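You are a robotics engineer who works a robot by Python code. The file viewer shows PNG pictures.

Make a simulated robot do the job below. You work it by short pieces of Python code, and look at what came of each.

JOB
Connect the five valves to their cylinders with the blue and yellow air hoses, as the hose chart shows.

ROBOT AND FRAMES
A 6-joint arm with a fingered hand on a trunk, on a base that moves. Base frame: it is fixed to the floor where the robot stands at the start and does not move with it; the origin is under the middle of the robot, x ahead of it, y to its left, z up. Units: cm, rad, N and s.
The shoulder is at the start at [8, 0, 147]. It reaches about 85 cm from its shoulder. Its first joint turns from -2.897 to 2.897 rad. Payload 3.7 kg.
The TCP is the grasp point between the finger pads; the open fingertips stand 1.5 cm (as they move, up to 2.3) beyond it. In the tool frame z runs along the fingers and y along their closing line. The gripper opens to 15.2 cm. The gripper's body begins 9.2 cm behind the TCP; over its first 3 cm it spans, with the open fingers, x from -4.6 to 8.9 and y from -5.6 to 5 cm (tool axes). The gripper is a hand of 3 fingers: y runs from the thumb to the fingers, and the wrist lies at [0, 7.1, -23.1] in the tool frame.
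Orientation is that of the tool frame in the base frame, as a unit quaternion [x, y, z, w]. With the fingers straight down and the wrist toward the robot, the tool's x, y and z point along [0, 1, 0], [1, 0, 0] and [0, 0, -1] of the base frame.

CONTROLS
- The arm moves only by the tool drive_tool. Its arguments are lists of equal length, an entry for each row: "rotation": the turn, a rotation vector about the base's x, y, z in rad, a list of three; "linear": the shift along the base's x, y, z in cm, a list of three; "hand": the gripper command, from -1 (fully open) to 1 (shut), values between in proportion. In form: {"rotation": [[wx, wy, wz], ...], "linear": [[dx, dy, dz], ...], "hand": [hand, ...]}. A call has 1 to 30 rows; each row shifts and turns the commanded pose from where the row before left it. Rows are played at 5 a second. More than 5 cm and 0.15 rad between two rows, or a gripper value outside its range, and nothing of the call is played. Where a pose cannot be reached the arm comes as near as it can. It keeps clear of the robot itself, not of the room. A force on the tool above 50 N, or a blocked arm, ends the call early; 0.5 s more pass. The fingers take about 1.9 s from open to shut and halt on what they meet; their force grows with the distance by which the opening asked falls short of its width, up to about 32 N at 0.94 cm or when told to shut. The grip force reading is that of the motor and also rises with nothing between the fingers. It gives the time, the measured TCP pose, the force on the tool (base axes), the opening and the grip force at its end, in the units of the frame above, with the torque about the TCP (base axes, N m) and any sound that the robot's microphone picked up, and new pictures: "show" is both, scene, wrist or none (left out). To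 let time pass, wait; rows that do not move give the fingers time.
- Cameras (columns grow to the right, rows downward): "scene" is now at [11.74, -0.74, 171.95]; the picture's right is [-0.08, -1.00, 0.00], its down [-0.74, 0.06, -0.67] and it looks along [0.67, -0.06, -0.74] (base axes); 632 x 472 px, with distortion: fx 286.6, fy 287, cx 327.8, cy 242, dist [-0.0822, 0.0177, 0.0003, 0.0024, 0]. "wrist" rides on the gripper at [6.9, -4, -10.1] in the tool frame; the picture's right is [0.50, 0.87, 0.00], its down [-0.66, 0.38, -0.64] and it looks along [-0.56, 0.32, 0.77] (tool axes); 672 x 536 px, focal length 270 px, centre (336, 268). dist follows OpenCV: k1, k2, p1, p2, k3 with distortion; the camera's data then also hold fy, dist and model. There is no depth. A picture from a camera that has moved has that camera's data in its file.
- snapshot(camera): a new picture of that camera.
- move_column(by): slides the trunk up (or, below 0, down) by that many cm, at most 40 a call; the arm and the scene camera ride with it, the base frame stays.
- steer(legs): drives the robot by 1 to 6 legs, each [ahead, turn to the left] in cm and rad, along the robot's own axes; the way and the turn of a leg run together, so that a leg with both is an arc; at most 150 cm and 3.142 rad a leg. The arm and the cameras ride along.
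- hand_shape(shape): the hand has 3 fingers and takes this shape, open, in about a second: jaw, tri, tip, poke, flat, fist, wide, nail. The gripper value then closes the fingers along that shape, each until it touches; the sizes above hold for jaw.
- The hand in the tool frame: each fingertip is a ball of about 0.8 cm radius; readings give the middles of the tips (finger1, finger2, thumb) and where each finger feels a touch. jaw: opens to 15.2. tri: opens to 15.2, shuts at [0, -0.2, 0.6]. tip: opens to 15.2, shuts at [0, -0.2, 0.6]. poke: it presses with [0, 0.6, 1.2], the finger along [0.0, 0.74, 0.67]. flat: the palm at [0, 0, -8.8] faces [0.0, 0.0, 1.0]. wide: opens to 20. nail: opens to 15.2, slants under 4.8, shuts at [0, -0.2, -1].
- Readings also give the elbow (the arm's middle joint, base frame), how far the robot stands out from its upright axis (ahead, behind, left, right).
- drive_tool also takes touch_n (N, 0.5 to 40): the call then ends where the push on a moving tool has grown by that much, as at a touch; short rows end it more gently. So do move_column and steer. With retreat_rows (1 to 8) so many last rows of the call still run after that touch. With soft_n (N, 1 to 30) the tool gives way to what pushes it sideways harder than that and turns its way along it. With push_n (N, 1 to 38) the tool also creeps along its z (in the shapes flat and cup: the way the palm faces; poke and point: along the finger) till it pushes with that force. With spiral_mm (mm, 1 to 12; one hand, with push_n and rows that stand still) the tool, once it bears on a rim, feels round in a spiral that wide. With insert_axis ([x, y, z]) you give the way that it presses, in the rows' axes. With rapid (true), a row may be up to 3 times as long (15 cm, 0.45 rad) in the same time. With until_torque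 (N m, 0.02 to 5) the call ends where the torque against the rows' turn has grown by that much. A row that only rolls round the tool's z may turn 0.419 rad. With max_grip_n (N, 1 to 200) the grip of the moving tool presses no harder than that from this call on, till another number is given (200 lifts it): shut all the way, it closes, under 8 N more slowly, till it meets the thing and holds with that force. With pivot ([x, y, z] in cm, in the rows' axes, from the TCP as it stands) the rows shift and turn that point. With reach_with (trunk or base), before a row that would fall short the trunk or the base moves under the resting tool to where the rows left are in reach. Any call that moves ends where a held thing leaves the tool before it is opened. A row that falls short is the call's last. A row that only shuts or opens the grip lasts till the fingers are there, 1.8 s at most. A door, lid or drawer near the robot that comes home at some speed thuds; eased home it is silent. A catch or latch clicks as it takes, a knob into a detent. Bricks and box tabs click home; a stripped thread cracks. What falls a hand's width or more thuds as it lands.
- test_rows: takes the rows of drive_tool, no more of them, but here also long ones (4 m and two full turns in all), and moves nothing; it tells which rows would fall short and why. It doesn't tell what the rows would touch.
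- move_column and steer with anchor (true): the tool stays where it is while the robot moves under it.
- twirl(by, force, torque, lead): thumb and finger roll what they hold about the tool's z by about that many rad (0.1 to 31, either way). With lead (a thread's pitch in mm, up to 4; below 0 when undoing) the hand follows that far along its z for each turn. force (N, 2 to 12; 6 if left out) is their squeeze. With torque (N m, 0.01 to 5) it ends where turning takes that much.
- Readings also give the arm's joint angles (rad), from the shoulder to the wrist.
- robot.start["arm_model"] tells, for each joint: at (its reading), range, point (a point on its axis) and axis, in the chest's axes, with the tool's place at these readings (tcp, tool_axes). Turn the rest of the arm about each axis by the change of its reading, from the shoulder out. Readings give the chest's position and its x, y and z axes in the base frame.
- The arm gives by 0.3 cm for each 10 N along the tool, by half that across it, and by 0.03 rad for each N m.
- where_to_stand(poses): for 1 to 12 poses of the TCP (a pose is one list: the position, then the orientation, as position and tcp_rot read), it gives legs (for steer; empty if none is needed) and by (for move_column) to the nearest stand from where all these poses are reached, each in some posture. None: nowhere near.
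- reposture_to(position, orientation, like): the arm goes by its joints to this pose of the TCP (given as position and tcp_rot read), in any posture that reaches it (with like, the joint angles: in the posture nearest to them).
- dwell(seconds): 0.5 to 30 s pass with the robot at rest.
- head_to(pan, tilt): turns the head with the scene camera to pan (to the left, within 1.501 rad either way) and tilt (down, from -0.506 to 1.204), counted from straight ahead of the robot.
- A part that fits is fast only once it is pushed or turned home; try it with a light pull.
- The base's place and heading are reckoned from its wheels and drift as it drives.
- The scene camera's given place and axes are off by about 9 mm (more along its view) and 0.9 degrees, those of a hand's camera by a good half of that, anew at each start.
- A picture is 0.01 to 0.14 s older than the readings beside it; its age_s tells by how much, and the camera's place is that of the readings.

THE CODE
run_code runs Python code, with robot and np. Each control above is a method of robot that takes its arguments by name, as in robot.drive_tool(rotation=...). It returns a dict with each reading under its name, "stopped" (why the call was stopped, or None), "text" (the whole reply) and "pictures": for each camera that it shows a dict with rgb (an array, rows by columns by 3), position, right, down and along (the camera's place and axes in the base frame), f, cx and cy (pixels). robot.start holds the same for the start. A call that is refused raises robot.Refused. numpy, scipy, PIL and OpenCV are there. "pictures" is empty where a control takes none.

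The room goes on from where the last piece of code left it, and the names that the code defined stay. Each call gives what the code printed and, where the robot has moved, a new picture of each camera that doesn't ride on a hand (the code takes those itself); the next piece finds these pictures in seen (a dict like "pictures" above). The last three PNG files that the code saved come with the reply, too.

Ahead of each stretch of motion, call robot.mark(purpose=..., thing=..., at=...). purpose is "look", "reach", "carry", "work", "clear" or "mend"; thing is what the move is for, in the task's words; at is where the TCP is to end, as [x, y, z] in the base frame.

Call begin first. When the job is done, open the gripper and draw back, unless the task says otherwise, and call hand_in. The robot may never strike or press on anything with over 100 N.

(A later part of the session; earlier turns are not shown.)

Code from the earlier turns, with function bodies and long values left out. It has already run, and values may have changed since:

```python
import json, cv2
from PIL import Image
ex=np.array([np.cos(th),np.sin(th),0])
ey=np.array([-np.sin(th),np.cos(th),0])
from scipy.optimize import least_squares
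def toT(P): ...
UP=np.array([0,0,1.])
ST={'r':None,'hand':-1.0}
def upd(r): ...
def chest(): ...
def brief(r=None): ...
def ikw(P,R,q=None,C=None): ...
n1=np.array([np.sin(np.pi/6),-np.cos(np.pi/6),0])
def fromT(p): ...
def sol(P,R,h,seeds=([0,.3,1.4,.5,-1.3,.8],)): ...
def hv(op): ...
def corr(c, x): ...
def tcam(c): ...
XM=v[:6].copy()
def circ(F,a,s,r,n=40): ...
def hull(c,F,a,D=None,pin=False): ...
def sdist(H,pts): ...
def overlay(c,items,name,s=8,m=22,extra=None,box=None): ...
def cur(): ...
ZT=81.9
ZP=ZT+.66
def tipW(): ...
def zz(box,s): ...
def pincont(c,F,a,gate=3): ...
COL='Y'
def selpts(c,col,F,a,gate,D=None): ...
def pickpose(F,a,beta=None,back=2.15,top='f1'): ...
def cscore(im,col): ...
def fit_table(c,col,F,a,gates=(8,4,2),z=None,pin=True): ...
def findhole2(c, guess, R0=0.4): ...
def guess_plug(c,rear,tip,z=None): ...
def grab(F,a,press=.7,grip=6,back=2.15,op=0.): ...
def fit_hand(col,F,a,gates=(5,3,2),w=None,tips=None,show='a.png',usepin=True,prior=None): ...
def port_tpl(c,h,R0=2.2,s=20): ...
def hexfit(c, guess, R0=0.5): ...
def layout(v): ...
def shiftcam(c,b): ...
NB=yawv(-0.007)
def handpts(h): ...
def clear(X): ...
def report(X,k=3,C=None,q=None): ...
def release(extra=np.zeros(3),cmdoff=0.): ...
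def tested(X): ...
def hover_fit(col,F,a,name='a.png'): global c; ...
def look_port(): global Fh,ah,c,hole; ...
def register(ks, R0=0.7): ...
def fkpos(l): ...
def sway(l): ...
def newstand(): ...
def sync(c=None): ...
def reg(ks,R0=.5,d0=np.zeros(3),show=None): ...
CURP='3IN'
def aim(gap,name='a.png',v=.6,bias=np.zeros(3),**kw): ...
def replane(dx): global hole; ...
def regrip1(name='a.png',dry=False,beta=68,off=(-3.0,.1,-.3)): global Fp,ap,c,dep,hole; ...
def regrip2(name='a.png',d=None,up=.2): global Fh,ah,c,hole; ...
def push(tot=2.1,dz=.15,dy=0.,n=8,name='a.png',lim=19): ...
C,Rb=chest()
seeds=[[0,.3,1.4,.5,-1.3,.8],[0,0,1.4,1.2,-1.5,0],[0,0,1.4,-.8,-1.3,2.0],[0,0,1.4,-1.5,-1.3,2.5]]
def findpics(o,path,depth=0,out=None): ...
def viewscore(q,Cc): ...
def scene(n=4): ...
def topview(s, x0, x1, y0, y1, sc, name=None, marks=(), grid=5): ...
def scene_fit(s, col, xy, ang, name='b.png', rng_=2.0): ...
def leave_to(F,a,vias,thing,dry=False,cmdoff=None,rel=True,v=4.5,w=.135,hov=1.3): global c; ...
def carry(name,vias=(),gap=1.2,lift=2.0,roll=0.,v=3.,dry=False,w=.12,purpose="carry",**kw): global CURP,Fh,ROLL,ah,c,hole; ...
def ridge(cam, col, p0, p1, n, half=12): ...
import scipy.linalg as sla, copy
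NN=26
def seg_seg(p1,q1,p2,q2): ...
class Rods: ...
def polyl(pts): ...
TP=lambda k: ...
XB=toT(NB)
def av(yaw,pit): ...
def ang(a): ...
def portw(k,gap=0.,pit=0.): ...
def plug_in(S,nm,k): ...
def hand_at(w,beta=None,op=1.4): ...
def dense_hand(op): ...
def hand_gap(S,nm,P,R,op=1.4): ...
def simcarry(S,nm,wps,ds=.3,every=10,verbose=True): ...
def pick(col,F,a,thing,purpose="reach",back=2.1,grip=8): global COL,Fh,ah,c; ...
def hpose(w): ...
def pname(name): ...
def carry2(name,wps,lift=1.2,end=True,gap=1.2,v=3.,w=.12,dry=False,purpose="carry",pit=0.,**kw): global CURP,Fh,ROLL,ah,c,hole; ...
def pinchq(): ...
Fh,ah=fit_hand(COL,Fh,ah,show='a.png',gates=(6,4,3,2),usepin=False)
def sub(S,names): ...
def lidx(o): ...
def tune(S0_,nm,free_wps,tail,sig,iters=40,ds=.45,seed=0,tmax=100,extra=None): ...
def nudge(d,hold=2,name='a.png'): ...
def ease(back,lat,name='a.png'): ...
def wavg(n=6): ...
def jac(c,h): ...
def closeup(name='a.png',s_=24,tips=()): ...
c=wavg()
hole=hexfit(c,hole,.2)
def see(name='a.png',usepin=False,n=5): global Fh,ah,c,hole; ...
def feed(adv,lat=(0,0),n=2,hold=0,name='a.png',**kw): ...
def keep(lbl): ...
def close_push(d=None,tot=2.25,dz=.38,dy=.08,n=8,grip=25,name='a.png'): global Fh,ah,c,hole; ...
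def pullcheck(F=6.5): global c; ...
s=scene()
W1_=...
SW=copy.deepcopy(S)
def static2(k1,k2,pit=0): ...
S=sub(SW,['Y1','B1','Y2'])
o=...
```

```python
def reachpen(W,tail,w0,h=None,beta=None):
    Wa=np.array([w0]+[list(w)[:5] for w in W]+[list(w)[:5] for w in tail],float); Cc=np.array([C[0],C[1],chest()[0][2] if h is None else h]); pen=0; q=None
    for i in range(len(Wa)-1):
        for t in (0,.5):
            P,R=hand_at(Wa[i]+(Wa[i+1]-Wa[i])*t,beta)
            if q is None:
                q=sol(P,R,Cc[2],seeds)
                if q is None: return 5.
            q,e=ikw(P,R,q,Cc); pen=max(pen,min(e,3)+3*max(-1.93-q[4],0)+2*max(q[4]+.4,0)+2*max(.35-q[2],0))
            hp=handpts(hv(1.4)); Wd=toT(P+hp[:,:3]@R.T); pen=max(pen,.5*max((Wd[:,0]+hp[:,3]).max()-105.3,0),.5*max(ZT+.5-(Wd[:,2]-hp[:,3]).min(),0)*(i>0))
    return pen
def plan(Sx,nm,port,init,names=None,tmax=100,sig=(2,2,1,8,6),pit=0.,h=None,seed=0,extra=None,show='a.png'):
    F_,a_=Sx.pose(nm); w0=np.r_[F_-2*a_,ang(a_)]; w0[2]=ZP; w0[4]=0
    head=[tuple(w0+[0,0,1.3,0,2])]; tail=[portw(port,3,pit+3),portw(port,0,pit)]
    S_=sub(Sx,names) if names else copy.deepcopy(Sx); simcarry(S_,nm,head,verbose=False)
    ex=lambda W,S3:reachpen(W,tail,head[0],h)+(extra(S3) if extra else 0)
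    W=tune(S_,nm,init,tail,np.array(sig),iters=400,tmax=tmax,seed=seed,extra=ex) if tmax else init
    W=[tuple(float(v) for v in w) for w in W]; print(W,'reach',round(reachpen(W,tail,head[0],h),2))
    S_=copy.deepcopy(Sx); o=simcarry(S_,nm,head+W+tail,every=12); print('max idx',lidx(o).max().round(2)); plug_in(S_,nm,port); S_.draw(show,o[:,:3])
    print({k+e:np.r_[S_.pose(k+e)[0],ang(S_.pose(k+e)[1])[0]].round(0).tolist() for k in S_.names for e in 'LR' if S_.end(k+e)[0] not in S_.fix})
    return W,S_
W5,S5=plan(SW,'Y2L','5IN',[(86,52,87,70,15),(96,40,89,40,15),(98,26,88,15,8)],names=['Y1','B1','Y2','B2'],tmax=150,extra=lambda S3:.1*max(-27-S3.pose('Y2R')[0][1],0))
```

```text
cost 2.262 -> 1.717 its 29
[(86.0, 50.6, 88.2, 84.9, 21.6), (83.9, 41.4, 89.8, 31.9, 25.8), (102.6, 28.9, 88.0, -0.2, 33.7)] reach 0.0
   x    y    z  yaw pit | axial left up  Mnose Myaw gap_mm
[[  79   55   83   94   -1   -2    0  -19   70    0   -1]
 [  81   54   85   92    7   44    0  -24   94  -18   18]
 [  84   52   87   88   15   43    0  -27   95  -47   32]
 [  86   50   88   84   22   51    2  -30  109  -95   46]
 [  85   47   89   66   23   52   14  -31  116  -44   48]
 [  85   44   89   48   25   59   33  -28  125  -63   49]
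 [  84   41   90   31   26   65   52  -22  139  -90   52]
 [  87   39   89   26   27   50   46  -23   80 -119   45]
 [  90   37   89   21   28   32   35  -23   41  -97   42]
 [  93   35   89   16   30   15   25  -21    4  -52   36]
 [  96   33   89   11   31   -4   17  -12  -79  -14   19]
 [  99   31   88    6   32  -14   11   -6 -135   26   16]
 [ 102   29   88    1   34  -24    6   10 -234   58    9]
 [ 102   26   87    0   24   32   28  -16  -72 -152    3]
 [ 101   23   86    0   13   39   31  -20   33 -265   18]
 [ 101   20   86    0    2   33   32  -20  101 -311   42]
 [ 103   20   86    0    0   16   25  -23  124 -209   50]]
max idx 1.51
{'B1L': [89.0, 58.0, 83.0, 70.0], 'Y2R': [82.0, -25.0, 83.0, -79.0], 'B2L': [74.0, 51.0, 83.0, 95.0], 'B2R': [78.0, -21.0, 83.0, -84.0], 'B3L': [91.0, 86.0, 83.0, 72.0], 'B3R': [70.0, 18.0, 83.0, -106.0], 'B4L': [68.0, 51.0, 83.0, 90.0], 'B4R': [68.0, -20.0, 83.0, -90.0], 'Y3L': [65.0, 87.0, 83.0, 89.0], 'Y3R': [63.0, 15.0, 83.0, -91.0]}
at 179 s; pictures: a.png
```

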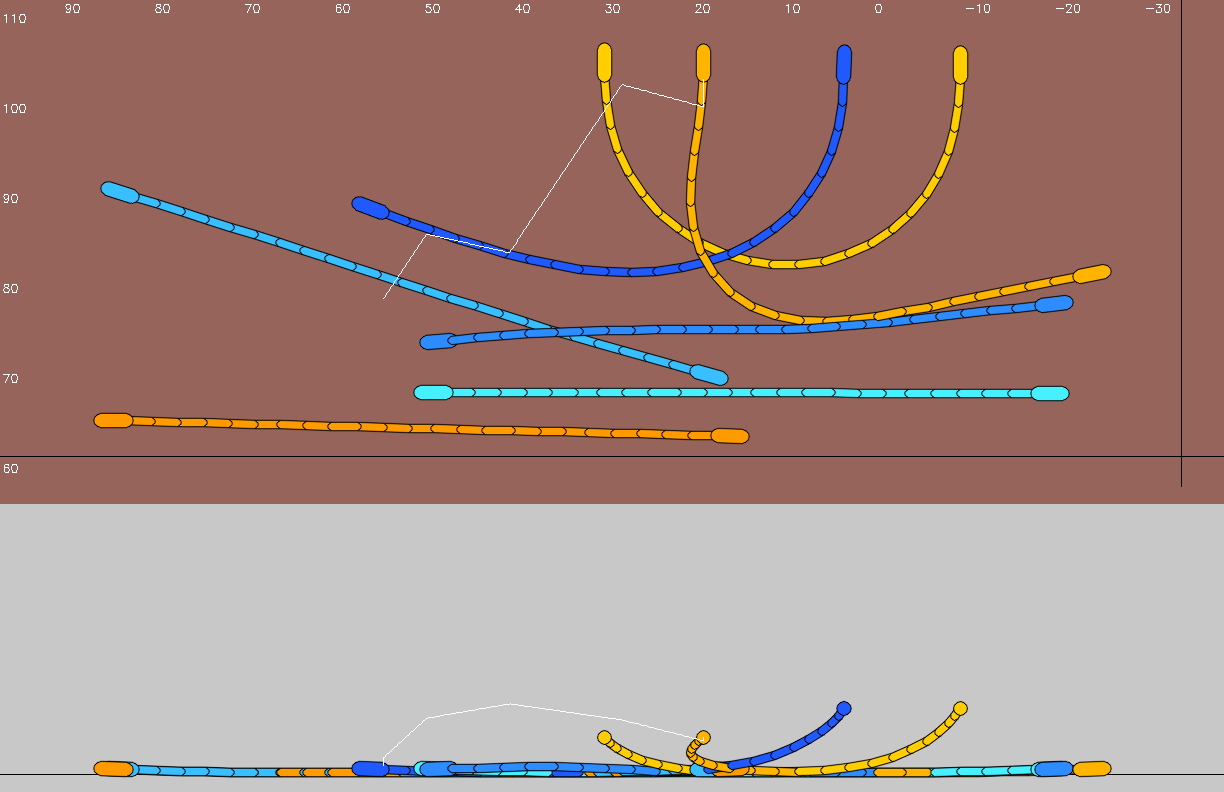

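```python
import os
print(os.cpu_count())
ims=[]
for init in ([(81,46,86,85,12),(85,31,88.5,55,18),(92,19,88,12,12)],[(84,48,87,80,14),(89,33,89.5,45,20),(95,18,88.5,5,12)],[(79,42,88,80,20),(83,28,90,40,25),(91,17,88.5,0,14)]):
    W5,S5=plan(SW,'Y2L','5IN',init,tmax=0,show=None); ims.append(S5.draw()[:500])
Image.fromarray(np.vstack(ims)).save('a.png')
```

```text
2
[(81.0, 46.0, 86.0, 85.0, 12.0), (85.0, 31.0, 88.5, 55.0, 18.0), (92.0, 19.0, 88.0, 12.0, 12.0)] reach 0.09
   x    y    z  yaw pit | axial left up  Mnose Myaw gap_mm
[[  79   55   83   94   -1   -2    0  -19   70    0   -1]
 [  79   53   84   92    5   46    0  -23   94   10   11]
 [  80   49   85   88    8   46    2  -25   93    8   19]
 [  81   46   86   85   12   47    4  -26   94    1   24]
 [  82   43   87   78   13   48    8  -27  104   -9   28]
 [  83   39   87   71   15   58   14  -27  121  -23   33]
 [  84   36   88   64   16   66   20  -27  136  -42   39]
 [  85   32   88   57   18   72   28  -27  147  -82   45]
 [  86   29   88   48   17   71   35  -25  144 -122   43]
 [  88   26   88   37   15   65   40  -22  135 -150   40]
 [  90   23   88   26   14   57   42  -20  125 -161   40]
 [  92   20   88   14   12   43   42  -19  112 -155   36]
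 [  95   19   87    8    9    7   11  -25  125   91   40]
 [  98   20   86    3    5  -23  -20  -21   78  299   40]
 [ 102   20   86    0    1  -29  -28  -21   77  340   46]
 [ 103   20   86    0    0  -30  -28  -23   92  332   50]]
max idx 1.45
{'B1L': [90.0, 58.0, 83.0, 68.0], 'Y2R': [82.0, -37.0, 82.0, -84.0], 'B2L': [75.0, 51.0, 83.0, 95.0], 'B2R': [78.0, -21.0, 83.0, -86.0], 'B3L': [91.0, 86.0, 83.0, 73.0], 'B3R': [70.0, 18.0, 83.0, -106.0], 'B4L': [68.0, 51.0, 83.0, 90.0], 'B4R': [68.0, -20.0, 83.0, -90.0], 'Y3L': [65.0, 87.0, 83.0, 89.0], 'Y3R': [63.0, 15.0, 83.0, -91.0]}
[(84.0, 48.0, 87.0, 80.0, 14.0), (89.0, 33.0, 89.5, 45.0, 20.0), (95.0, 18.0, 88.5, 5.0, 12.0)] reach 0.0
   x    y    z  yaw pit | axial left up  Mnose Myaw gap_mm
[[  79   55   83   94   -1   -2    0  -19   69    0   -1]
 [  80   53   85   90    5   45    1  -24  100   -1   15]
 [  82   51   86   85   10   46    2  -26  107  -15   27]
 [  84   48   87   79   14   49    5  -27  116  -36   36]
 [  85   44   88   71   15   58   11  -28  131  -70   44]
 [  86   41   88   64   17   66   18  -28  145 -115   49]
 [  87   38   89   56   18   73   25  -28  155 -167   51]
 [  89   34   89   48   20   76   31  -27  159 -223   46]
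 [  90   31   89   39   19   75   36  -25  152 -277   43]
 [  91   28   89   30   17   69   39  -23  135 -305   42]
 [  93   24   89   22   15   61   41  -21  120 -321   43]
 [  94   21   89   13   14   51   41  -20  113 -315   47]
 [  95   18   88    5   11   35   37  -21  109 -256   43]
 [  98   19   87    1    6    5   16  -24  112  -25   45]
 [ 102   20   86    0    1  -15    0  -22   91  109   46]
 [ 103   20   86    0    0  -19   -4  -24  105  136   50]]
max idx 1.67
{'B1L': [90.0, 58.0, 83.0, 69.0], 'Y2R': [83.0, -33.0, 83.0, -74.0], 'B2L': [75.0, 50.0, 83.0, 91.0], 'B2R': [78.0, -21.0, 83.0, -81.0], 'B3L': [91.0, 86.0, 83.0, 73.0], 'B3R': [70.0, 18.0, 83.0, -105.0], 'B4L': [68.0, 51.0, 83.0, 90.0], 'B4R': [68.0, -20.0, 83.0, -90.0], 'Y3L': [65.0, 87.0, 83.0, 89.0], 'Y3R': [63.0, 15.0, 83.0, -91.0]}
[(79.0, 42.0, 88.0, 80.0, 20.0), (83.0, 28.0, 90.0, 40.0, 25.0), (91.0, 17.0, 88.5, 0.0, 14.0)] reach 0.08
   x    y    z  yaw pit | axial left up  Mnose Myaw gap_mm
[[  79   55   83   94   -1   -2    0  -19   70    0   -1]
 [  79   53   85   91    5   46    0  -24   96   19   13]
 [  79   49   86   88   10   46    3  -25   98   24   22]
 [  79   46   87   84   15   47    7  -27  102   20   29]
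 [  79   43   88   81   19   53   10  -29  112   25   37]
 [  80   39   88   72   21   60   18  -29  125   34   42]
 [  81   36   89   62   22   66   29  -27  134   20   47]
 [  82   32   89   52   23   72   42  -23  133  -20   50]
 [  83   29   90   42   25   76   56  -17  122  -86   54]
 [  85   26   90   32   23   73   63  -12  102 -143   52]
 [  87   23   89   22   20   59   63  -11   98 -160   47]
 [  89   20   89   11   17   44   57  -11   89 -140   41]
 [  91   17   89    1   14   28   47  -13   91  -90   34]
 [  94   18   88    0   10   11   17  -22  125  114   34]
 [  97   19   87    0    6  -15  -17  -21   89  320   42]
 [ 101   20   86    0    2  -29  -33  -20   61  388   43]
 [ 103   20   86    0    0  -32  -33  -23   89  367   50]]
max idx 1.62
{'B1L': [89.0, 58.0, 83.0, 69.0], 'Y2R': [82.0, -38.0, 82.0, -87.0], 'B2L': [74.0, 50.0, 83.0, 95.0], 'B2R': [78.0, -21.0, 83.0, -88.0], 'B3L': [91.0, 86.0, 83.0, 73.0], 'B3R': [70.0, 18.0, 83.0, -106.0], 'B4L': [68.0, 51.0, 83.0, 90.0], 'B4R': [68.0, -20.0, 83.0, -90.0], 'Y3L': [65.0, 87.0, 83.0, 89.0], 'Y3R': [63.0, 15.0, 83.0, -91.0]}
at 179 s; pictures: a.png
```

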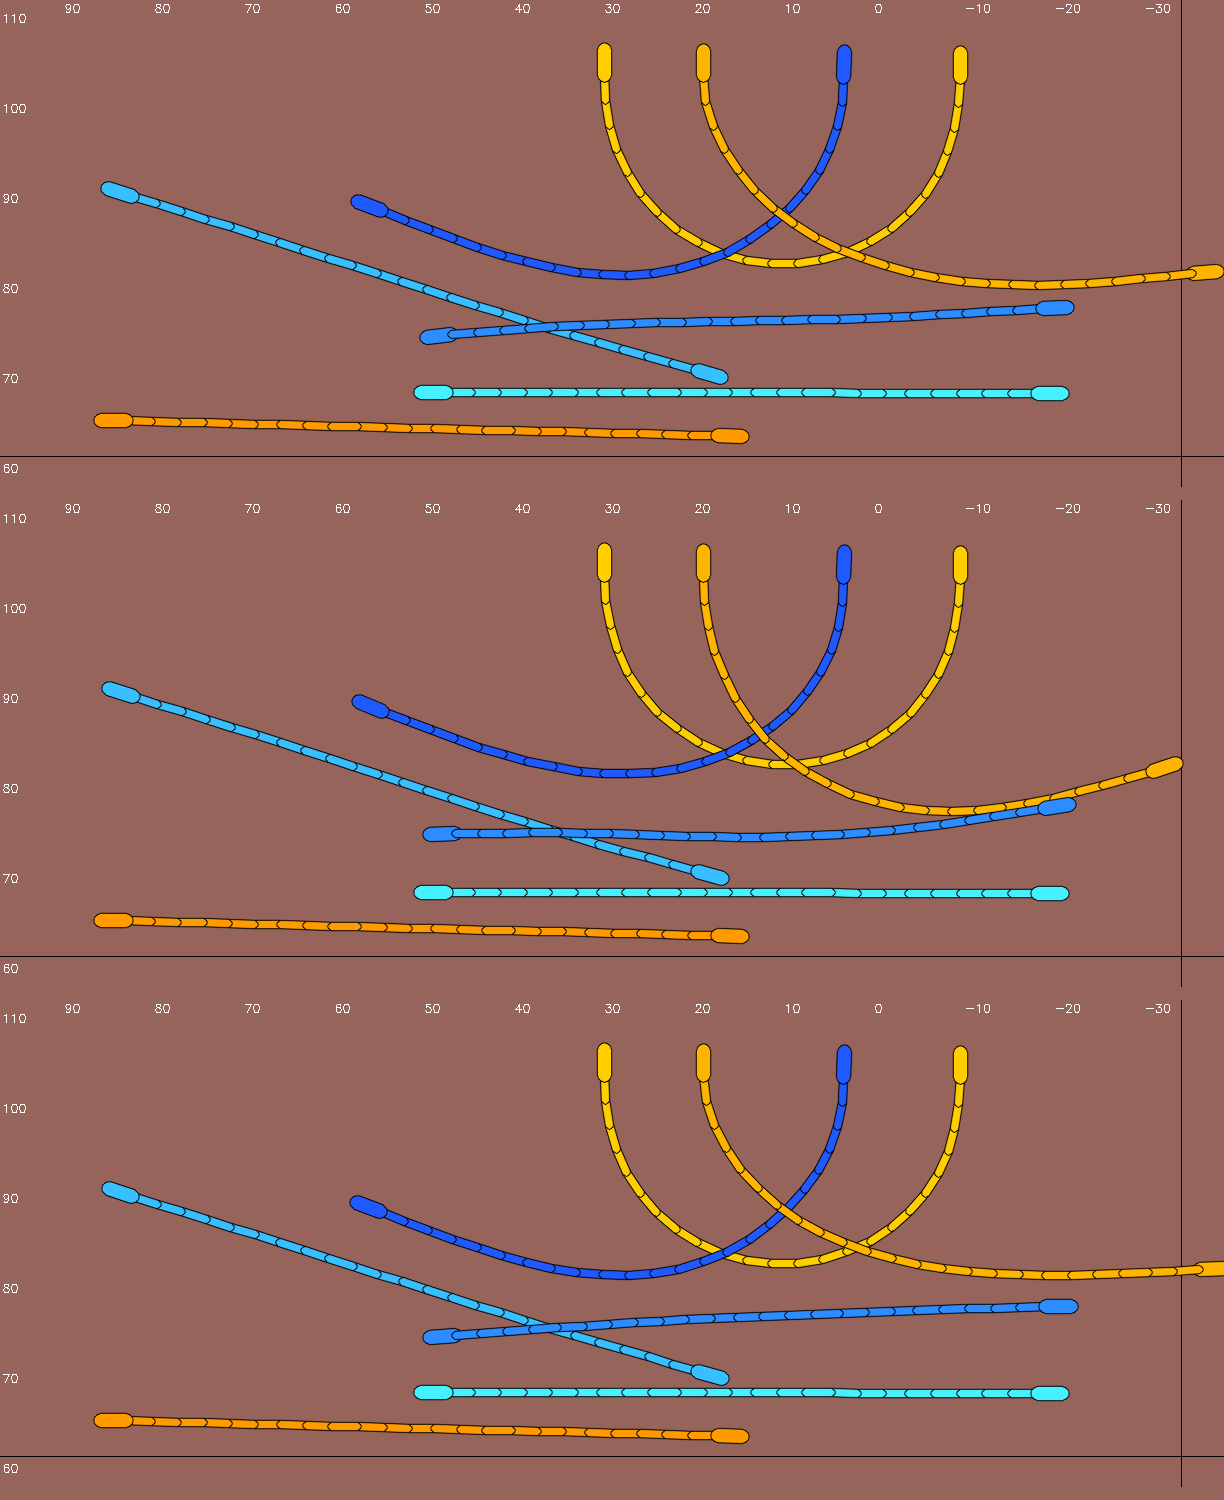

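```python
def lidx(o):
    L_=cv2.blur(o[:,5:10],(1,5),borderType=cv2.BORDER_REPLICATE)
    return np.sqrt((np.maximum(L_[:,0],0)/130)**2+(np.minimum(L_[:,0],0)/200)**2+(L_[:,1]/200)**2+(L_[:,3]/300)**2+(L_[:,4]/250)**2)
W5,S5=plan(SW,'Y2L','5IN',[(80,46,87,76,15),(85,34,89,42,20),(94,25,88.5,12,14)],names=['Y1','B1','Y2'],tmax=240,sig=(1.5,1.5,.7,7,4),extra=lambda S3:.15*max(-28-S3.pose('Y2R')[0][1],0))
```

```text
cost 1.449 -> 0.675 its 59
[(82.4, 48.7, 84.8, 72.3, 18.9), (81.5, 38.0, 89.8, 30.9, 42.8), (97.4, 21.8, 89.0, -10.6, 24.2)] reach 0.0
   x    y    z  yaw pit | axial left up  Mnose Myaw gap_mm
[[  79   55   83   94   -1   -2    0  -19   69    0   -1]
 [  80   53   84   87    8   46    3  -23   54   15    9]
 [  82   50   85   76   16   49    8  -23  -11   12   12]
 [  82   47   86   64   23   57   18  -27  -18   20   15]
 [  82   43   87   52   31   71   37  -33   20    7   19]
 [  82   40   89   39   38   83   60  -33   63  -47   23]
 [  82   37   90   29   42   85   75  -28   62 -151   25]
 [  85   35   90   22   39   74   70  -26   33 -214   24]
 [  87   32   90   16   36   55   58  -24   11 -207   28]
 [  90   30   89    9   33   37   48  -22    3 -180   35]
 [  92   27   89    3   30   22   39  -20    5 -136   38]
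 [  95   24   89   -4   27   10   30  -19   12  -83   33]
 [  97   22   89  -11   24    3   23  -19   26  -37   30]
 [  99   20   87   -3    8   11   26  -21   74 -130   35]
 [ 103   20   86    0    1    0   16  -23  111  -59   48]
 [ 103   20   86    0    0   -1   14  -23  114  -46   50]]
max idx 1.09
{'B1L': [90.0, 58.0, 83.0, 69.0], 'Y2R': [83.0, -29.0, 83.0, -75.0], 'B2L': [74.0, 50.0, 83.0, 93.0], 'B2R': [79.0, -21.0, 83.0, -82.0], 'B3L': [91.0, 86.0, 83.0, 73.0], 'B3R': [70.0, 18.0, 83.0, -105.0], 'B4L': [68.0, 51.0, 83.0, 90.0], 'B4R': [68.0, -20.0, 83.0, -90.0], 'Y3L': [65.0, 87.0, 83.0, 89.0], 'Y3R': [63.0, 15.0, 83.0, -91.0]}
at 179 s; pictures: a.png
```

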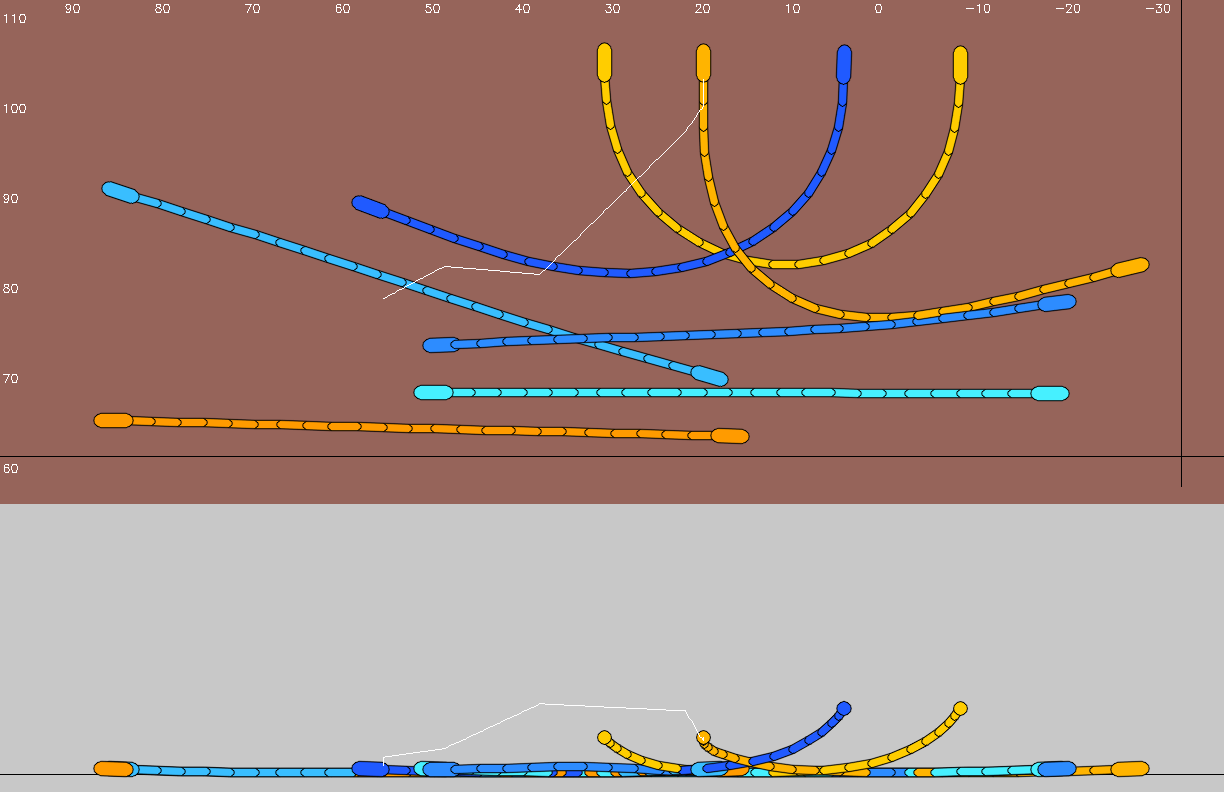

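```python
F,a=scene_fit(s,'Y',(78.4,57.3),95)
vias=[([95,14,94.5],.12),([83,44,91],.68)]
leave_to(F,a,vias,'',dry=True)
```

```text
scene plug [78.47 57.42] 98.9 cost 0.031
[[  0.66   0.18   1.33   0.96  -1.39  -0.11   0.   103.38   4.58  90.08   0.52   5.73]
 [  0.67   0.16   1.36   0.95  -1.41  -0.1    0.   102.89   4.61  90.38   1.01   6.02]
 [  0.7    0.11   1.5    0.95  -1.49  -0.05   0.   101.     4.62  92.33   2.89   7.97]
 [  0.68   0.03   1.64   0.94  -1.57  -0.04   0.    98.72   8.19  93.15   5.17   8.85]
 [  0.61  -0.1    1.84   0.92  -1.71  -0.05   0.    94.55  15.58  94.06   9.36   9.77]
 [  0.47  -0.16   1.9    0.89  -1.8   -0.11   0.    91.22  23.45  93.4   12.84   9.13]
 [  0.24  -0.18   1.92   0.85  -1.83  -0.12   0.    88.04  31.41  92.47  15.93   8.25]
 [ -0.04  -0.15   1.88   0.82  -1.84  -0.1    0.    84.85  39.37  91.54  18.69   7.39]
 [ -0.27  -0.05   1.76   0.79  -1.87  -0.11   0.    82.22  46.11  90.32  18.39   6.23]
 [ -0.43   0.1    1.54   0.75  -1.91  -0.2    0.    80.24  51.42  88.75  15.34   4.71]
 [ -0.53   0.23   1.3    0.7   -1.89  -0.31   0.    78.96  54.87  86.72  13.55   2.71]
 [ -0.55   0.26   1.21   0.69  -1.85  -0.36   0.    78.8   55.28  85.38  13.35   1.38]
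 [ -0.55   0.26   1.21   0.69  -1.85  -0.36   0.    78.8   55.28  85.38  13.35   1.38]]
at 179 s; pictures: b.png
```

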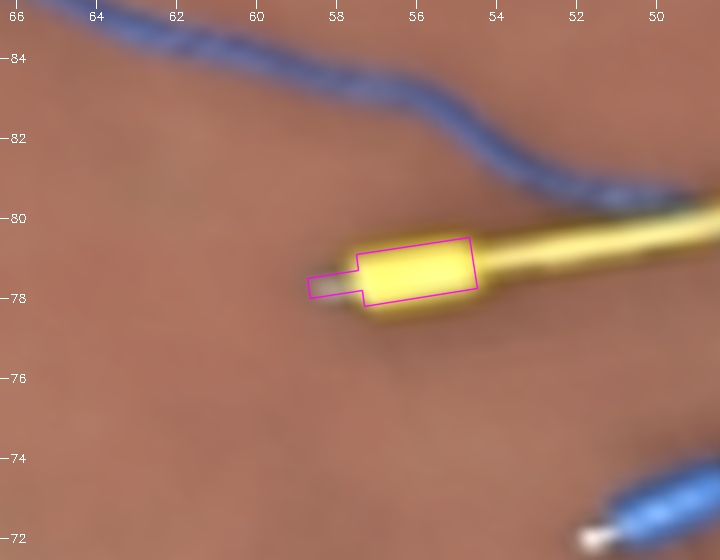

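```python
leave_to(F,a,vias,'second yellow air hose, left plug')
F,a=hover_fit('Y',F,a)
Image.fromarray(c['rgb']).save('b.png')
```

```text
t 186.1 stop None P [89.19, 35.96, 85.31] F [-0.8, -0.3, -1.1] w 2.6 ff 0.1 q [-0.55, 0.25, 0.0, 1.225, 0.689, -1.85, -0.349] chest z 139.96
   fingertips [[1.91, 1.09, 0.62], [-1.86, 1.02, 0.54], [-0.05, -2.24, 0.62]]
   joints allow a turn about the tool's z of [3.316, -2.618]
plug [78.27 57.97 82.56] [-0.2   0.98  0.  ] 0.47 100
at 186 s; pictures: scene, c.png, a.png, b.png
```

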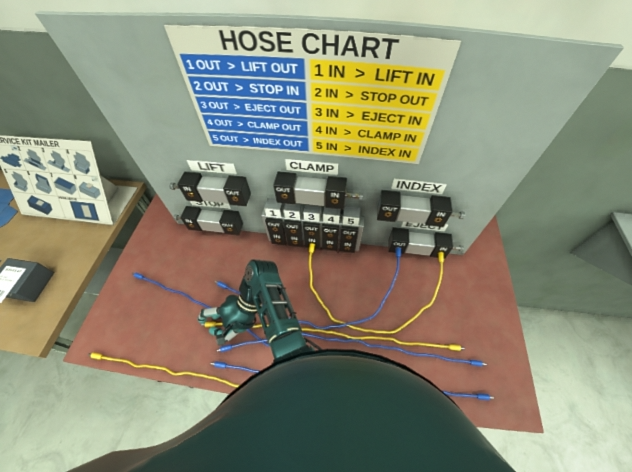

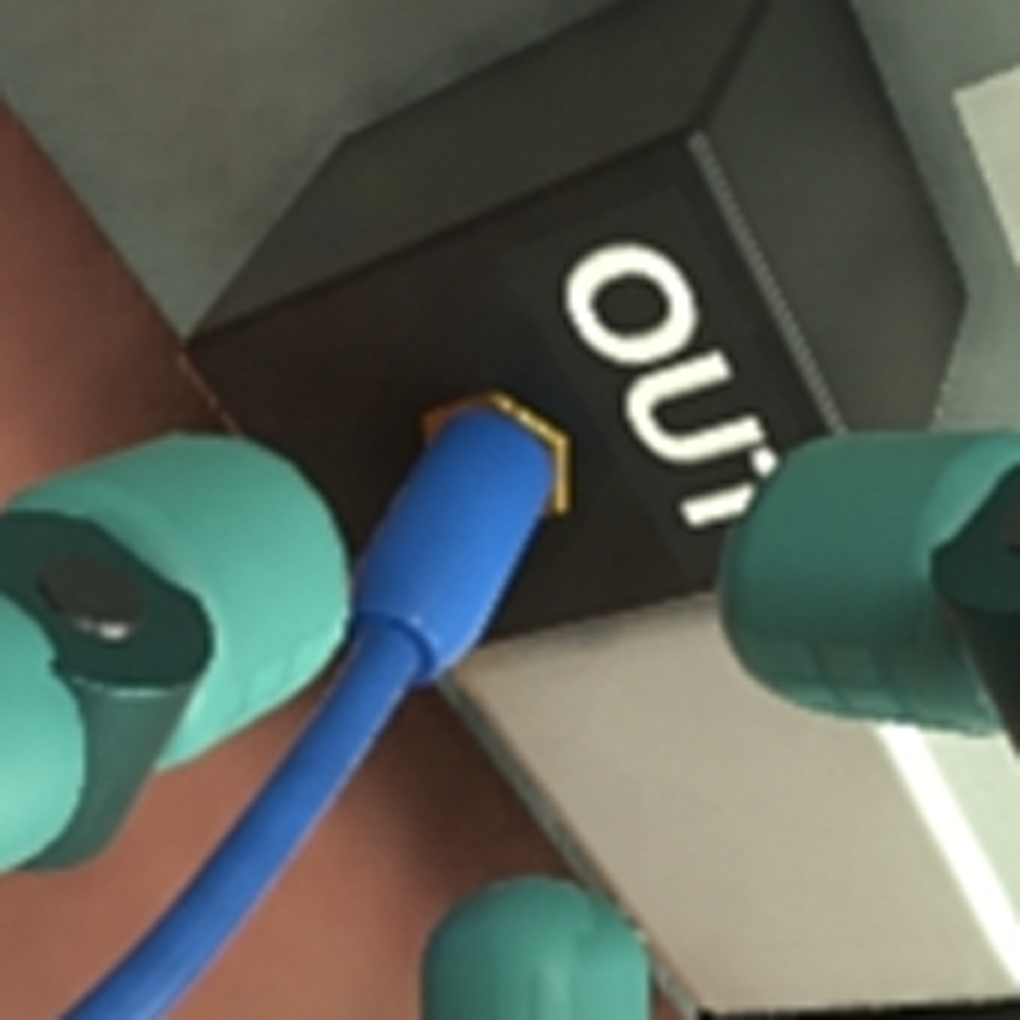

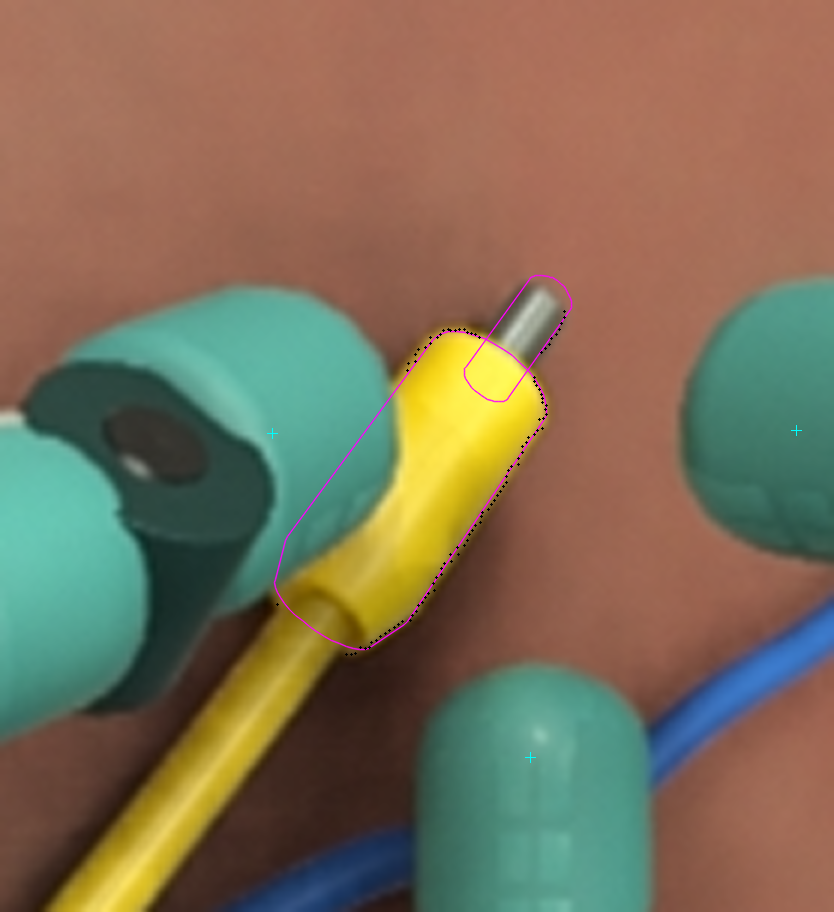

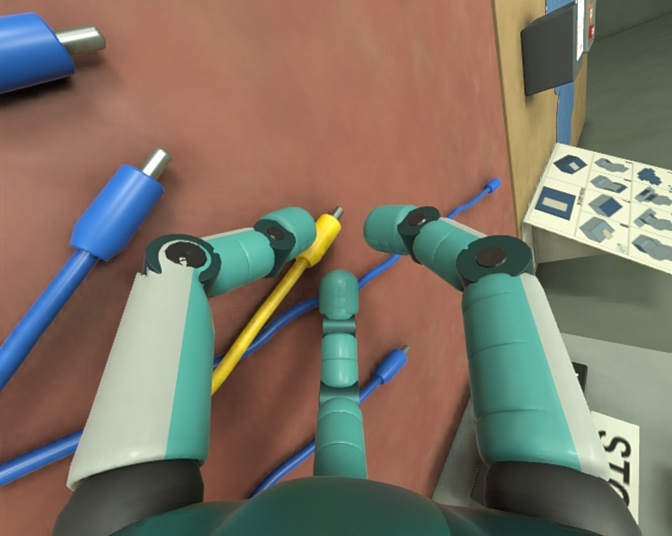

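```python
def fit_tilt(c,col,F,a,gates=(4,3,2),name='a.png'):
    t=toT(F); v=np.array([t[0],t[1],np.arctan2(a@ey,a@ex),0.,0.])
    def un(v):
        a_=fromT(av(np.degrees(v[2]),np.degrees(v[3]))); return fromT([v[0],v[1],ZP+v[4]+max(v[3],0)*2.5]),a_
    for g in gates:
        q=selpts(c,col,*un(v),g); qp=pincont(c,*un(v),min(g,3))
        s_=least_squares(lambda v:np.r_[sdist(hull(c,*un(v))[1],q),sdist(hull(c,*un(v),pin=True)[1],qp),v[3]/.06,v[4]/.03],v,loss='soft_l1',f_scale=.5); v=s_.x
    F_,a_=un(v); print('tilt fit',toT(F_),ang(toT(a_)).round(1),'rms',np.sqrt(np.mean(s_.fun**2)).round(2),len(q),len(qp))
    overlay(c,[(F_,a_,np.r_[q,qp])],name,8,25); return F_,a_
c=wavg(5); F2,a2=fit_tilt(c,'Y',F,a)
```

```text
tilt fit [78.28 57.89 82.58] [97.9 -5.3] rms 0.49 90 18
at 186 s; pictures: a.png
```

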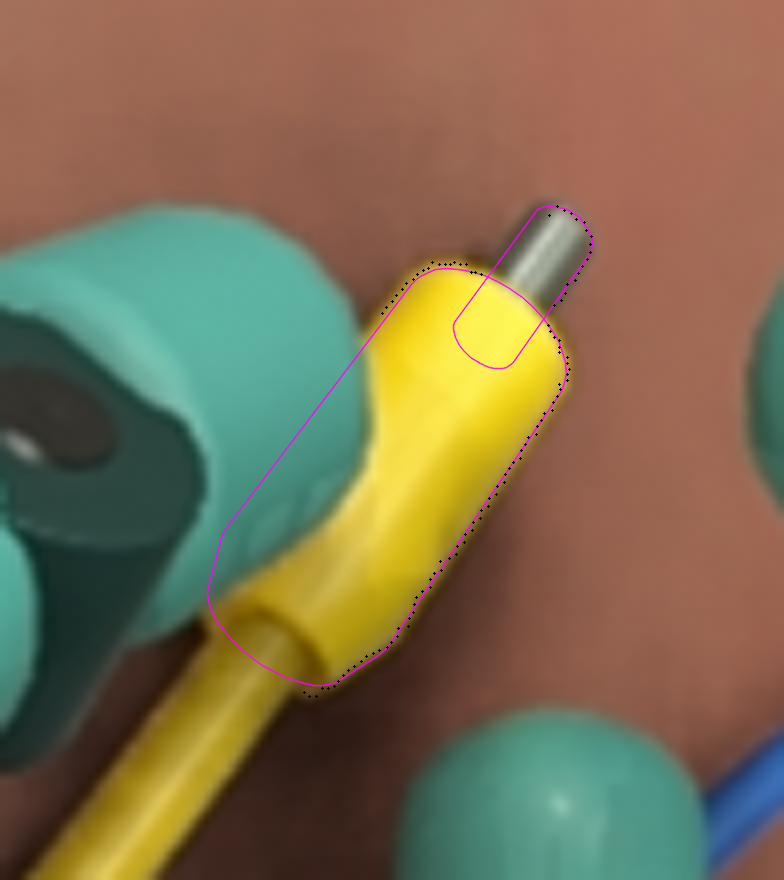

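```python
def pick(col,F,a,thing,purpose="reach",back=2.05,grip=8,op=1.05):
    global Fh,ah,c,COL
    COL=col; F0=F.copy(); a0=a.copy(); a=a-UP*a[2]; a/=np.linalg.norm(a); F=np.array([F[0],F[1],ZP])
    robot.mark(purpose=purpose,thing=thing,at=pickpose(F,a)[0].tolist())
    c=grab(F,a,grip=grip,op=op,back=back); c=wavg(4); P,R=cur()
    Fh,ah=fit_hand(col,R.T@(F0-P),R.T@a0,show='c.png',prior=.25); pinchq(); keep('picked')
    t=ST['r'].get('touch',[None]*3); assert t[1] is not None and t[2] is not None
pick('Y',F2,a2,'second yellow air hose, left plug')
W5=[(82,48.7,85.6,72,15),(82,38,89.5,32,30),(97.2,21.8,88.8,-8,20),portw('5IN',3,4)]
S_=copy.deepcopy(SW); o=simcarry(S_,'Y2L',[(78.6,55.3,83.8,97,2)]+W5+[portw('5IN',0)],every=12); print(S_.pose('Y2R'))
carry2('5IN',W5,dry=True)
```

```text
t 188.0 stop None P [89.62, 36.3, 83.78] F [0.7, -1.5, 12.1] w 1.6 ff 7.8 q [-0.56, 0.274, 0.0, 1.127, 0.682, -1.772, -0.387] chest z 140.05
   mean force [1.58, -1.46, 12.68]
   fingertips [[0.39, 0.11, 0.08], [-1.18, 0.78, 0.41], [-0.06, -1.5, 0.48]]
   touch [[0.1, 0.05, 0.89], [-0.97, 0.25, 0.54], [-0.4, -1.2, 0.78]]
   joints allow a turn about the tool's z of [3.316, -2.443]
tips [[78.8, 56.07, 84.09], [80.21, 55.94, 83.08], [77.71, 55.53, 82.87]]
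inhand F [ 0.19 -0.04  2.52] a [0.51 0.22 0.83] beta 56.3 lat 3.8 d [1.56 1.35 1.33] back [1.89 2.28 2.14] n 21 15 rms 0.49
d23 2.54 offset(touch) -0.22 offset(fit) -0.43 top 0.41 True
   x    y    z  yaw pit | axial left up  Mnose Myaw gap_mm
[[  79   55   83   95   -1    1   -2  -19   67   -8   -1]
 [  80   53   84   88    7   46    2  -23   78   18   11]
 [  81   50   85   76   13   47    8  -25   60   18   20]
 [  82   47   86   64   18   55   19  -27   68    5   23]
 [  82   43   88   52   23   75   38  -29  106  -18   30]
 [  82   40   89   39   27   78   55  -27  133  -61   38]
 [  83   37   89   29   29   74   65  -22  114 -147   43]
 [  86   34   89   23   28   63   61  -20   76 -201   42]
 [  88   32   89   16   26   52   55  -20   59 -212   47]
 [  90   29   89   10   24   38   47  -20   53 -192   41]
 [  93   26   89    3   23   26   39  -20   50 -157   36]
 [  95   24   89   -3   21   15   31  -21   54 -110   34]
 [  98   21   88   -7   17   11   26  -22   68  -89   31]
 [ 100   20   86   -1    5   11   25  -20   74 -140   38]
 [ 103   20   86    0    0   -2   14  -23  113  -42   50]]
(array([ 82.48, -29.21,  82.56]), array([ 0.19, -0.98,  0.03]))
[[ -0.56   0.28   1.11   0.68  -1.76  -0.4    0.    78.94  55.79  83.62  13.6   -0.09]
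 [ -0.56   0.27   1.15   0.68  -1.79  -0.38   0.    78.94  55.79  84.31  13.6    0.61]
 [ -0.5    0.18   1.29   0.74  -1.77  -0.34   0.    79.49  54.33  85.35  14.88   1.64]
 [ -0.39   0.03   1.43   0.85  -1.65  -0.35   0.    80.6   51.38  86.05  17.89   2.35]
 [ -0.28  -0.11   1.51   0.96  -1.52  -0.38   0.    81.52  48.36  86.81  21.56   2.77]
 [ -0.2   -0.26   1.61   1.05  -1.35  -0.41   0.    81.63  45.06  87.9   22.44   3.41]
 [ -0.15  -0.4    1.68   1.17  -1.16  -0.46   0.    81.47  41.68  89.09  22.78   4.23]
 [ -0.15  -0.49   1.7    1.32  -0.94  -0.53   0.    81.76  38.21  90.15  22.6    4.71]
 [ -0.1   -0.5    1.72   1.33  -0.81  -0.45   0.    84.64  34.21  90.39  19.89   5.08]
 [ -0.06  -0.45   1.74   1.21  -0.71  -0.24   0.    88.78  29.97  90.23  15.83   5.45]
 [ -0.04  -0.38   1.73   1.02  -0.61   0.05   0.    92.93  25.72  90.07  11.62   5.5 ]
 [  0.01  -0.27   1.71   0.79  -0.67   0.34   0.    96.68  22.13  89.38   7.78   5.14]
 [  0.13  -0.14   1.67   0.71  -0.98   0.43   0.    99.38  20.41  87.6    4.9    3.9 ]
 [  0.15  -0.03   1.62   0.66  -1.14   0.51   0.   101.36  19.95  87.21   2.82   3.48]
 [  0.15  -0.01   1.62   0.65  -1.16   0.53   0.   101.74  19.95  87.3    2.43   3.57]]
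at 188 s; pictures: scene, c.png
```

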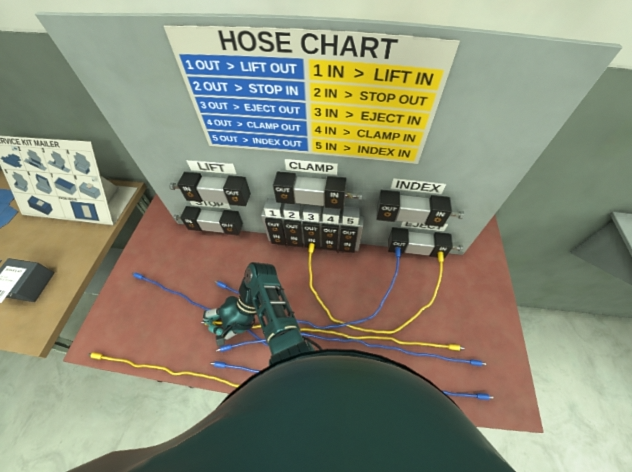

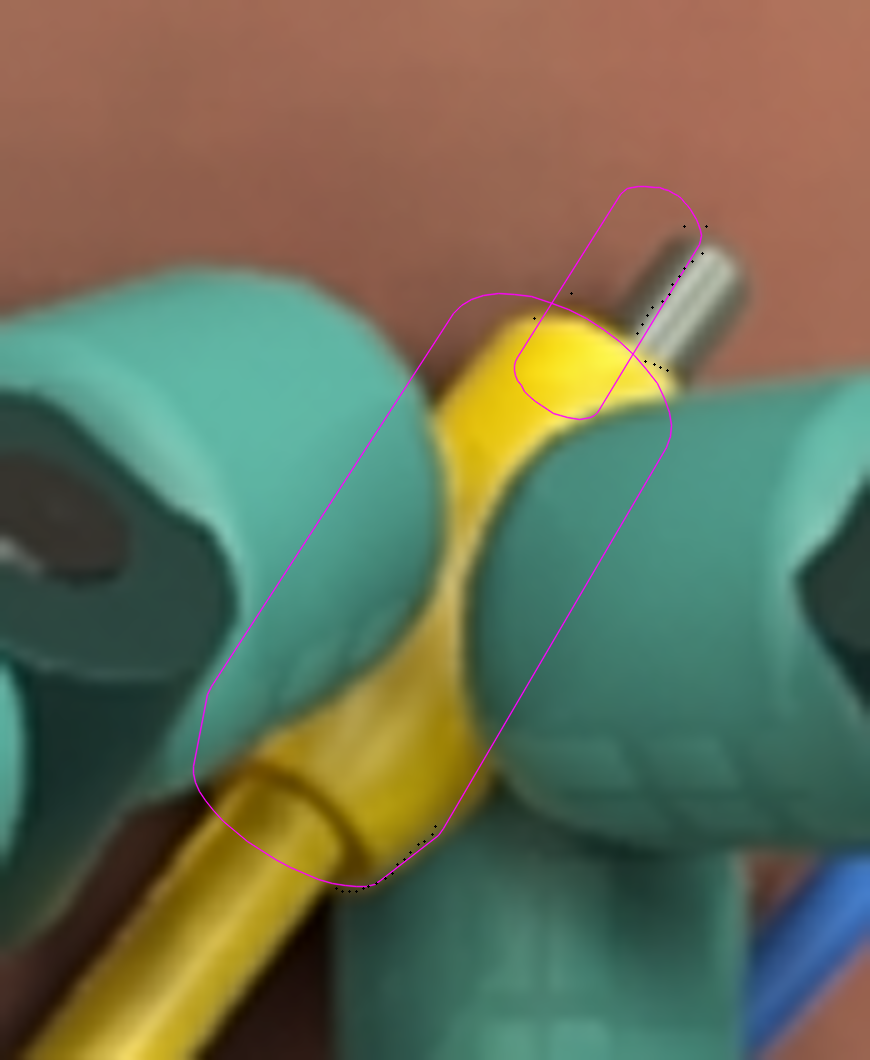

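```python
F00,a00=np.array([.2,.22,2.3]),np.array([.48,.31,.82]); a00/=np.linalg.norm(a00)
def fit_multi(name='c.png',usepin=True,starts=None):
    global Fh,ah
    import io,contextlib
    best=None; cam=corr(tcam(ST['w']),XM)
    for F_,a_ in (starts or [])+[(F00+d*a00+l*n1,a00) for d in (-.3,0,.25) for l in (-.15,.1)]:
        with contextlib.redirect_stdout(io.StringIO()): F1,a1=fit_hand(COL,F_,a_,gates=(6,4,3,2),show=None,usepin=usepin,prior=.4)
        q=selpts(cam,COL,F1,a1,2); sc=(np.abs(sdist(hull(cam,F1,a1)[1],q))<.7).sum() if len(q) else 0
        if best is None or sc>best[0]: best=(sc,F1,a1)
    Fh,ah=fit_hand(COL,best[1],best[2],gates=(2,),show=name,usepin=usepin,prior=.3)
fit_multi(); pinchq()
```

```text
inhand F [0.13 0.21 2.46] a [0.47 0.33 0.82] beta 55.0 lat -2.6 d [1.51 1.33 1.32] back [1.85 2.11 2.26] n 40 20 rms 0.29
d23 2.54 offset(touch) -0.21 offset(fit) -0.39 top 0.41 True
at 188 s; pictures: c.png
```

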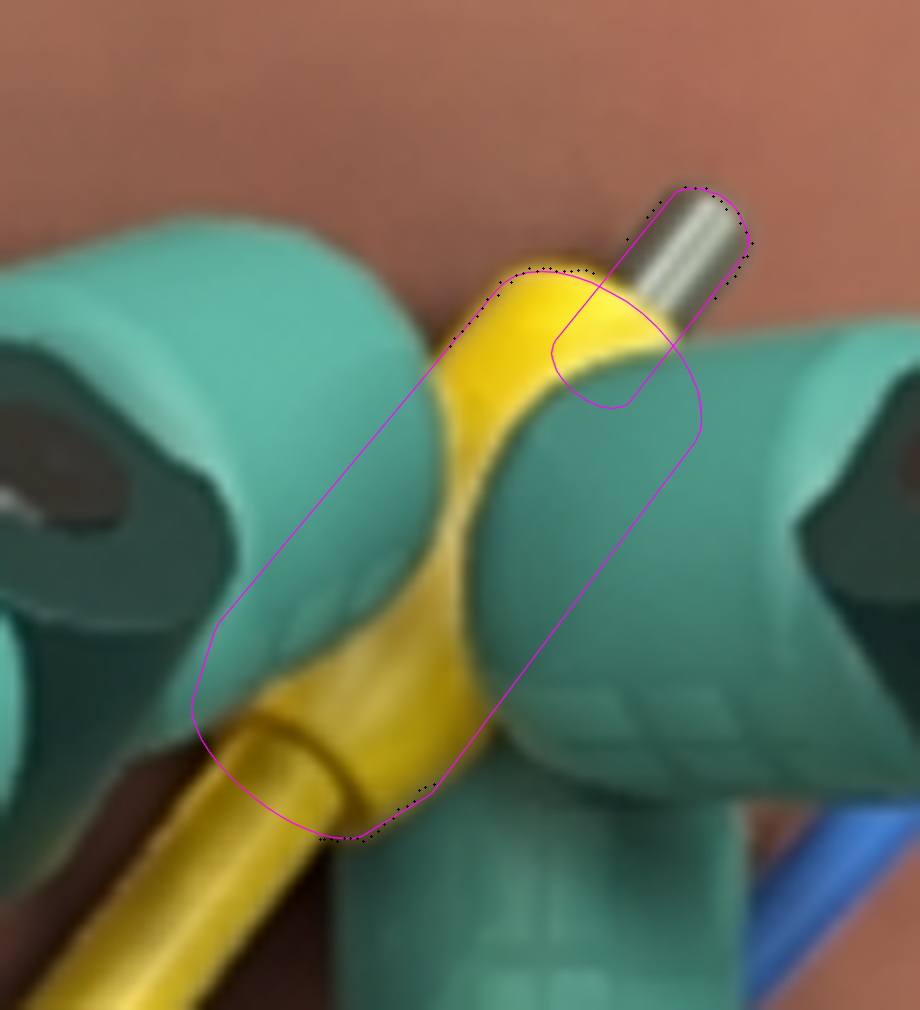

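```python
ok=carry2('5IN',W5[:1],end=False,v=2.5)
if ok: c=wavg(4); fit_multi(starts=[(Fh,ah)],name='a.png'); pinchq(); keep('lifted')
```

```text
t 190.2 stop None P [90.55, 28.37, 86.54] F [0.3, 0.2, -0.3] w 1.53 ff 3.8 q [-0.237, -0.009, 0.0, 1.396, 0.951, -1.682, -0.429] chest z 140.06
   fingertips [[0.9, 0.52, 0.26], [-1.3, 0.67, 0.51], [-0.01, -1.52, 0.66]]
   touch [None, [-0.96, 0.09, 0.57], [-0.39, -1.06, 0.53]]
   joints allow a turn about the tool's z of [3.665, -2.443]
inhand F [0.13 0.21 2.45] a [0.45 0.35 0.82] beta 55.1 lat -4.6 d [1.93 1.32 1.28] back [1.33 2.07 2.14] n 65 20 rms 0.64
inhand F [0.09 0.11 2.55] a [0.43 0.3  0.85] beta 58.5 lat -2.3 d [1.97 1.3  1.3 ] back [1.48 2.18 2.14] n 60 19 rms 0.32
d23 2.55 offset(touch) -0.02 offset(fit) -0.25 top 1.04 False
at 190 s; pictures: scene, a.png
```

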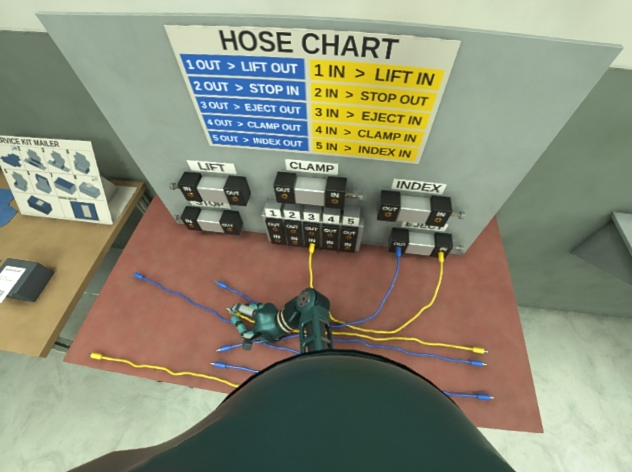

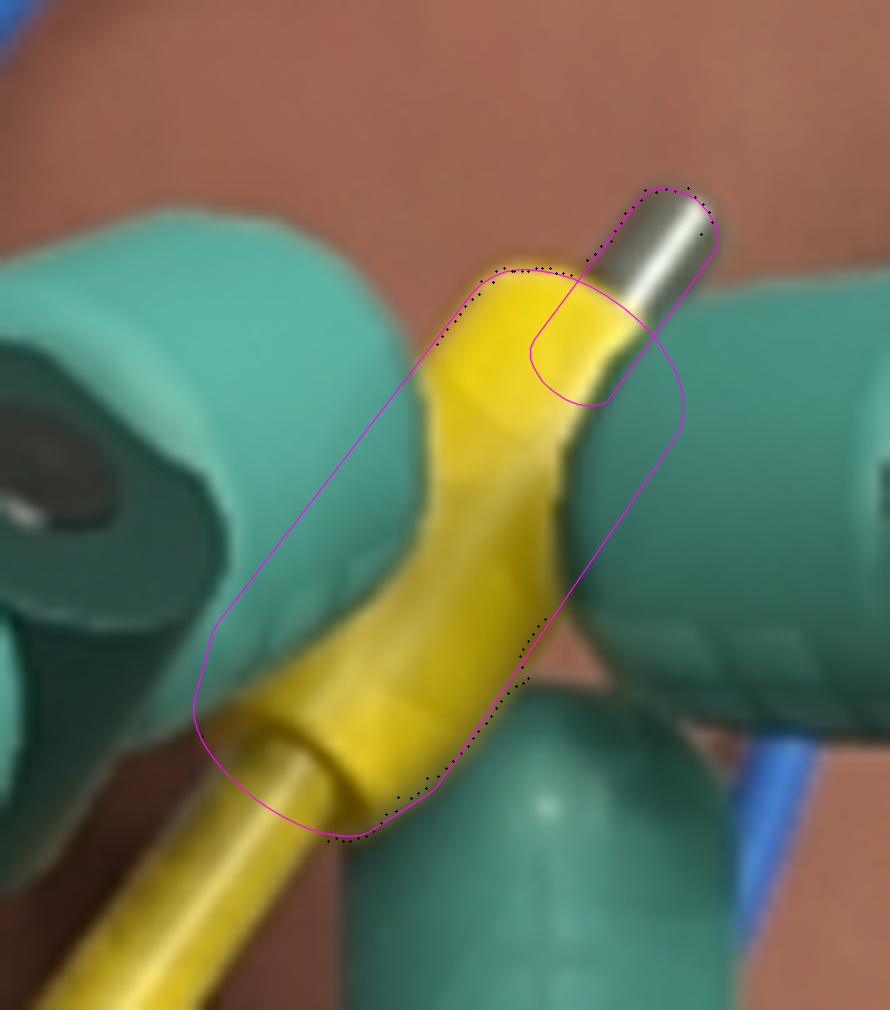

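```python
def look_port():
    global hole,c,Fh,ah
    c=wavg(5); fit_multi(None,starts=[(Fh,ah)])
    hole=hexfit(c,hole,.9); P,R=cur(); print('hole',toT(hole),'tip-hole',toT(tipW()-hole),'axis',toT(R@ah)); pinchq(); keep('look')
    overlay(c,[(P+R@Fh,R@ah)],'a.png',8,box=(290,165,415,295),extra=[circ(hole,NB,0,.31),circ(hole,NB,0,.45)])
ok=carry2('5IN',W5[1:],lift=0,v=2.8)
Image.fromarray(sync()['rgb']).save('b.png')
```

```text
would fall short: row 7, 8, 9, 10, 11, 12, 13, 14 (row 7: the arm would meet the robot's body; short by 1.3 cm and 0.087 rad; another posture of the arm reaches the last pose; with reach_with the robot looks for a place from which the rows are in reach)
fingertips at the last pose, as now bent (base frame): [[104.3, -3.9, 87.9], [103.3, -5.0, 86.3], [103.9, -2.4, 86.2]]
Traceback (most recent call last):
  File "code154", line 6, in <module>
    ok=carry2('5IN',W5[1:],lift=0,v=2.8)
  File "code127", line 19, in carry2
    r=play(tested(X),**kw); brief()
           ~~~~~~^^^
  File "code78", line 7, in tested
    if 'every row is in reach' not in t: print(t); raise Exception('rows fall short')
                                                   ^^^^^^^^^^^^^^^^^^^^^^^^^^^^^^^^^^
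Exception: rows fall short
at 190 s; pictures: scene
```

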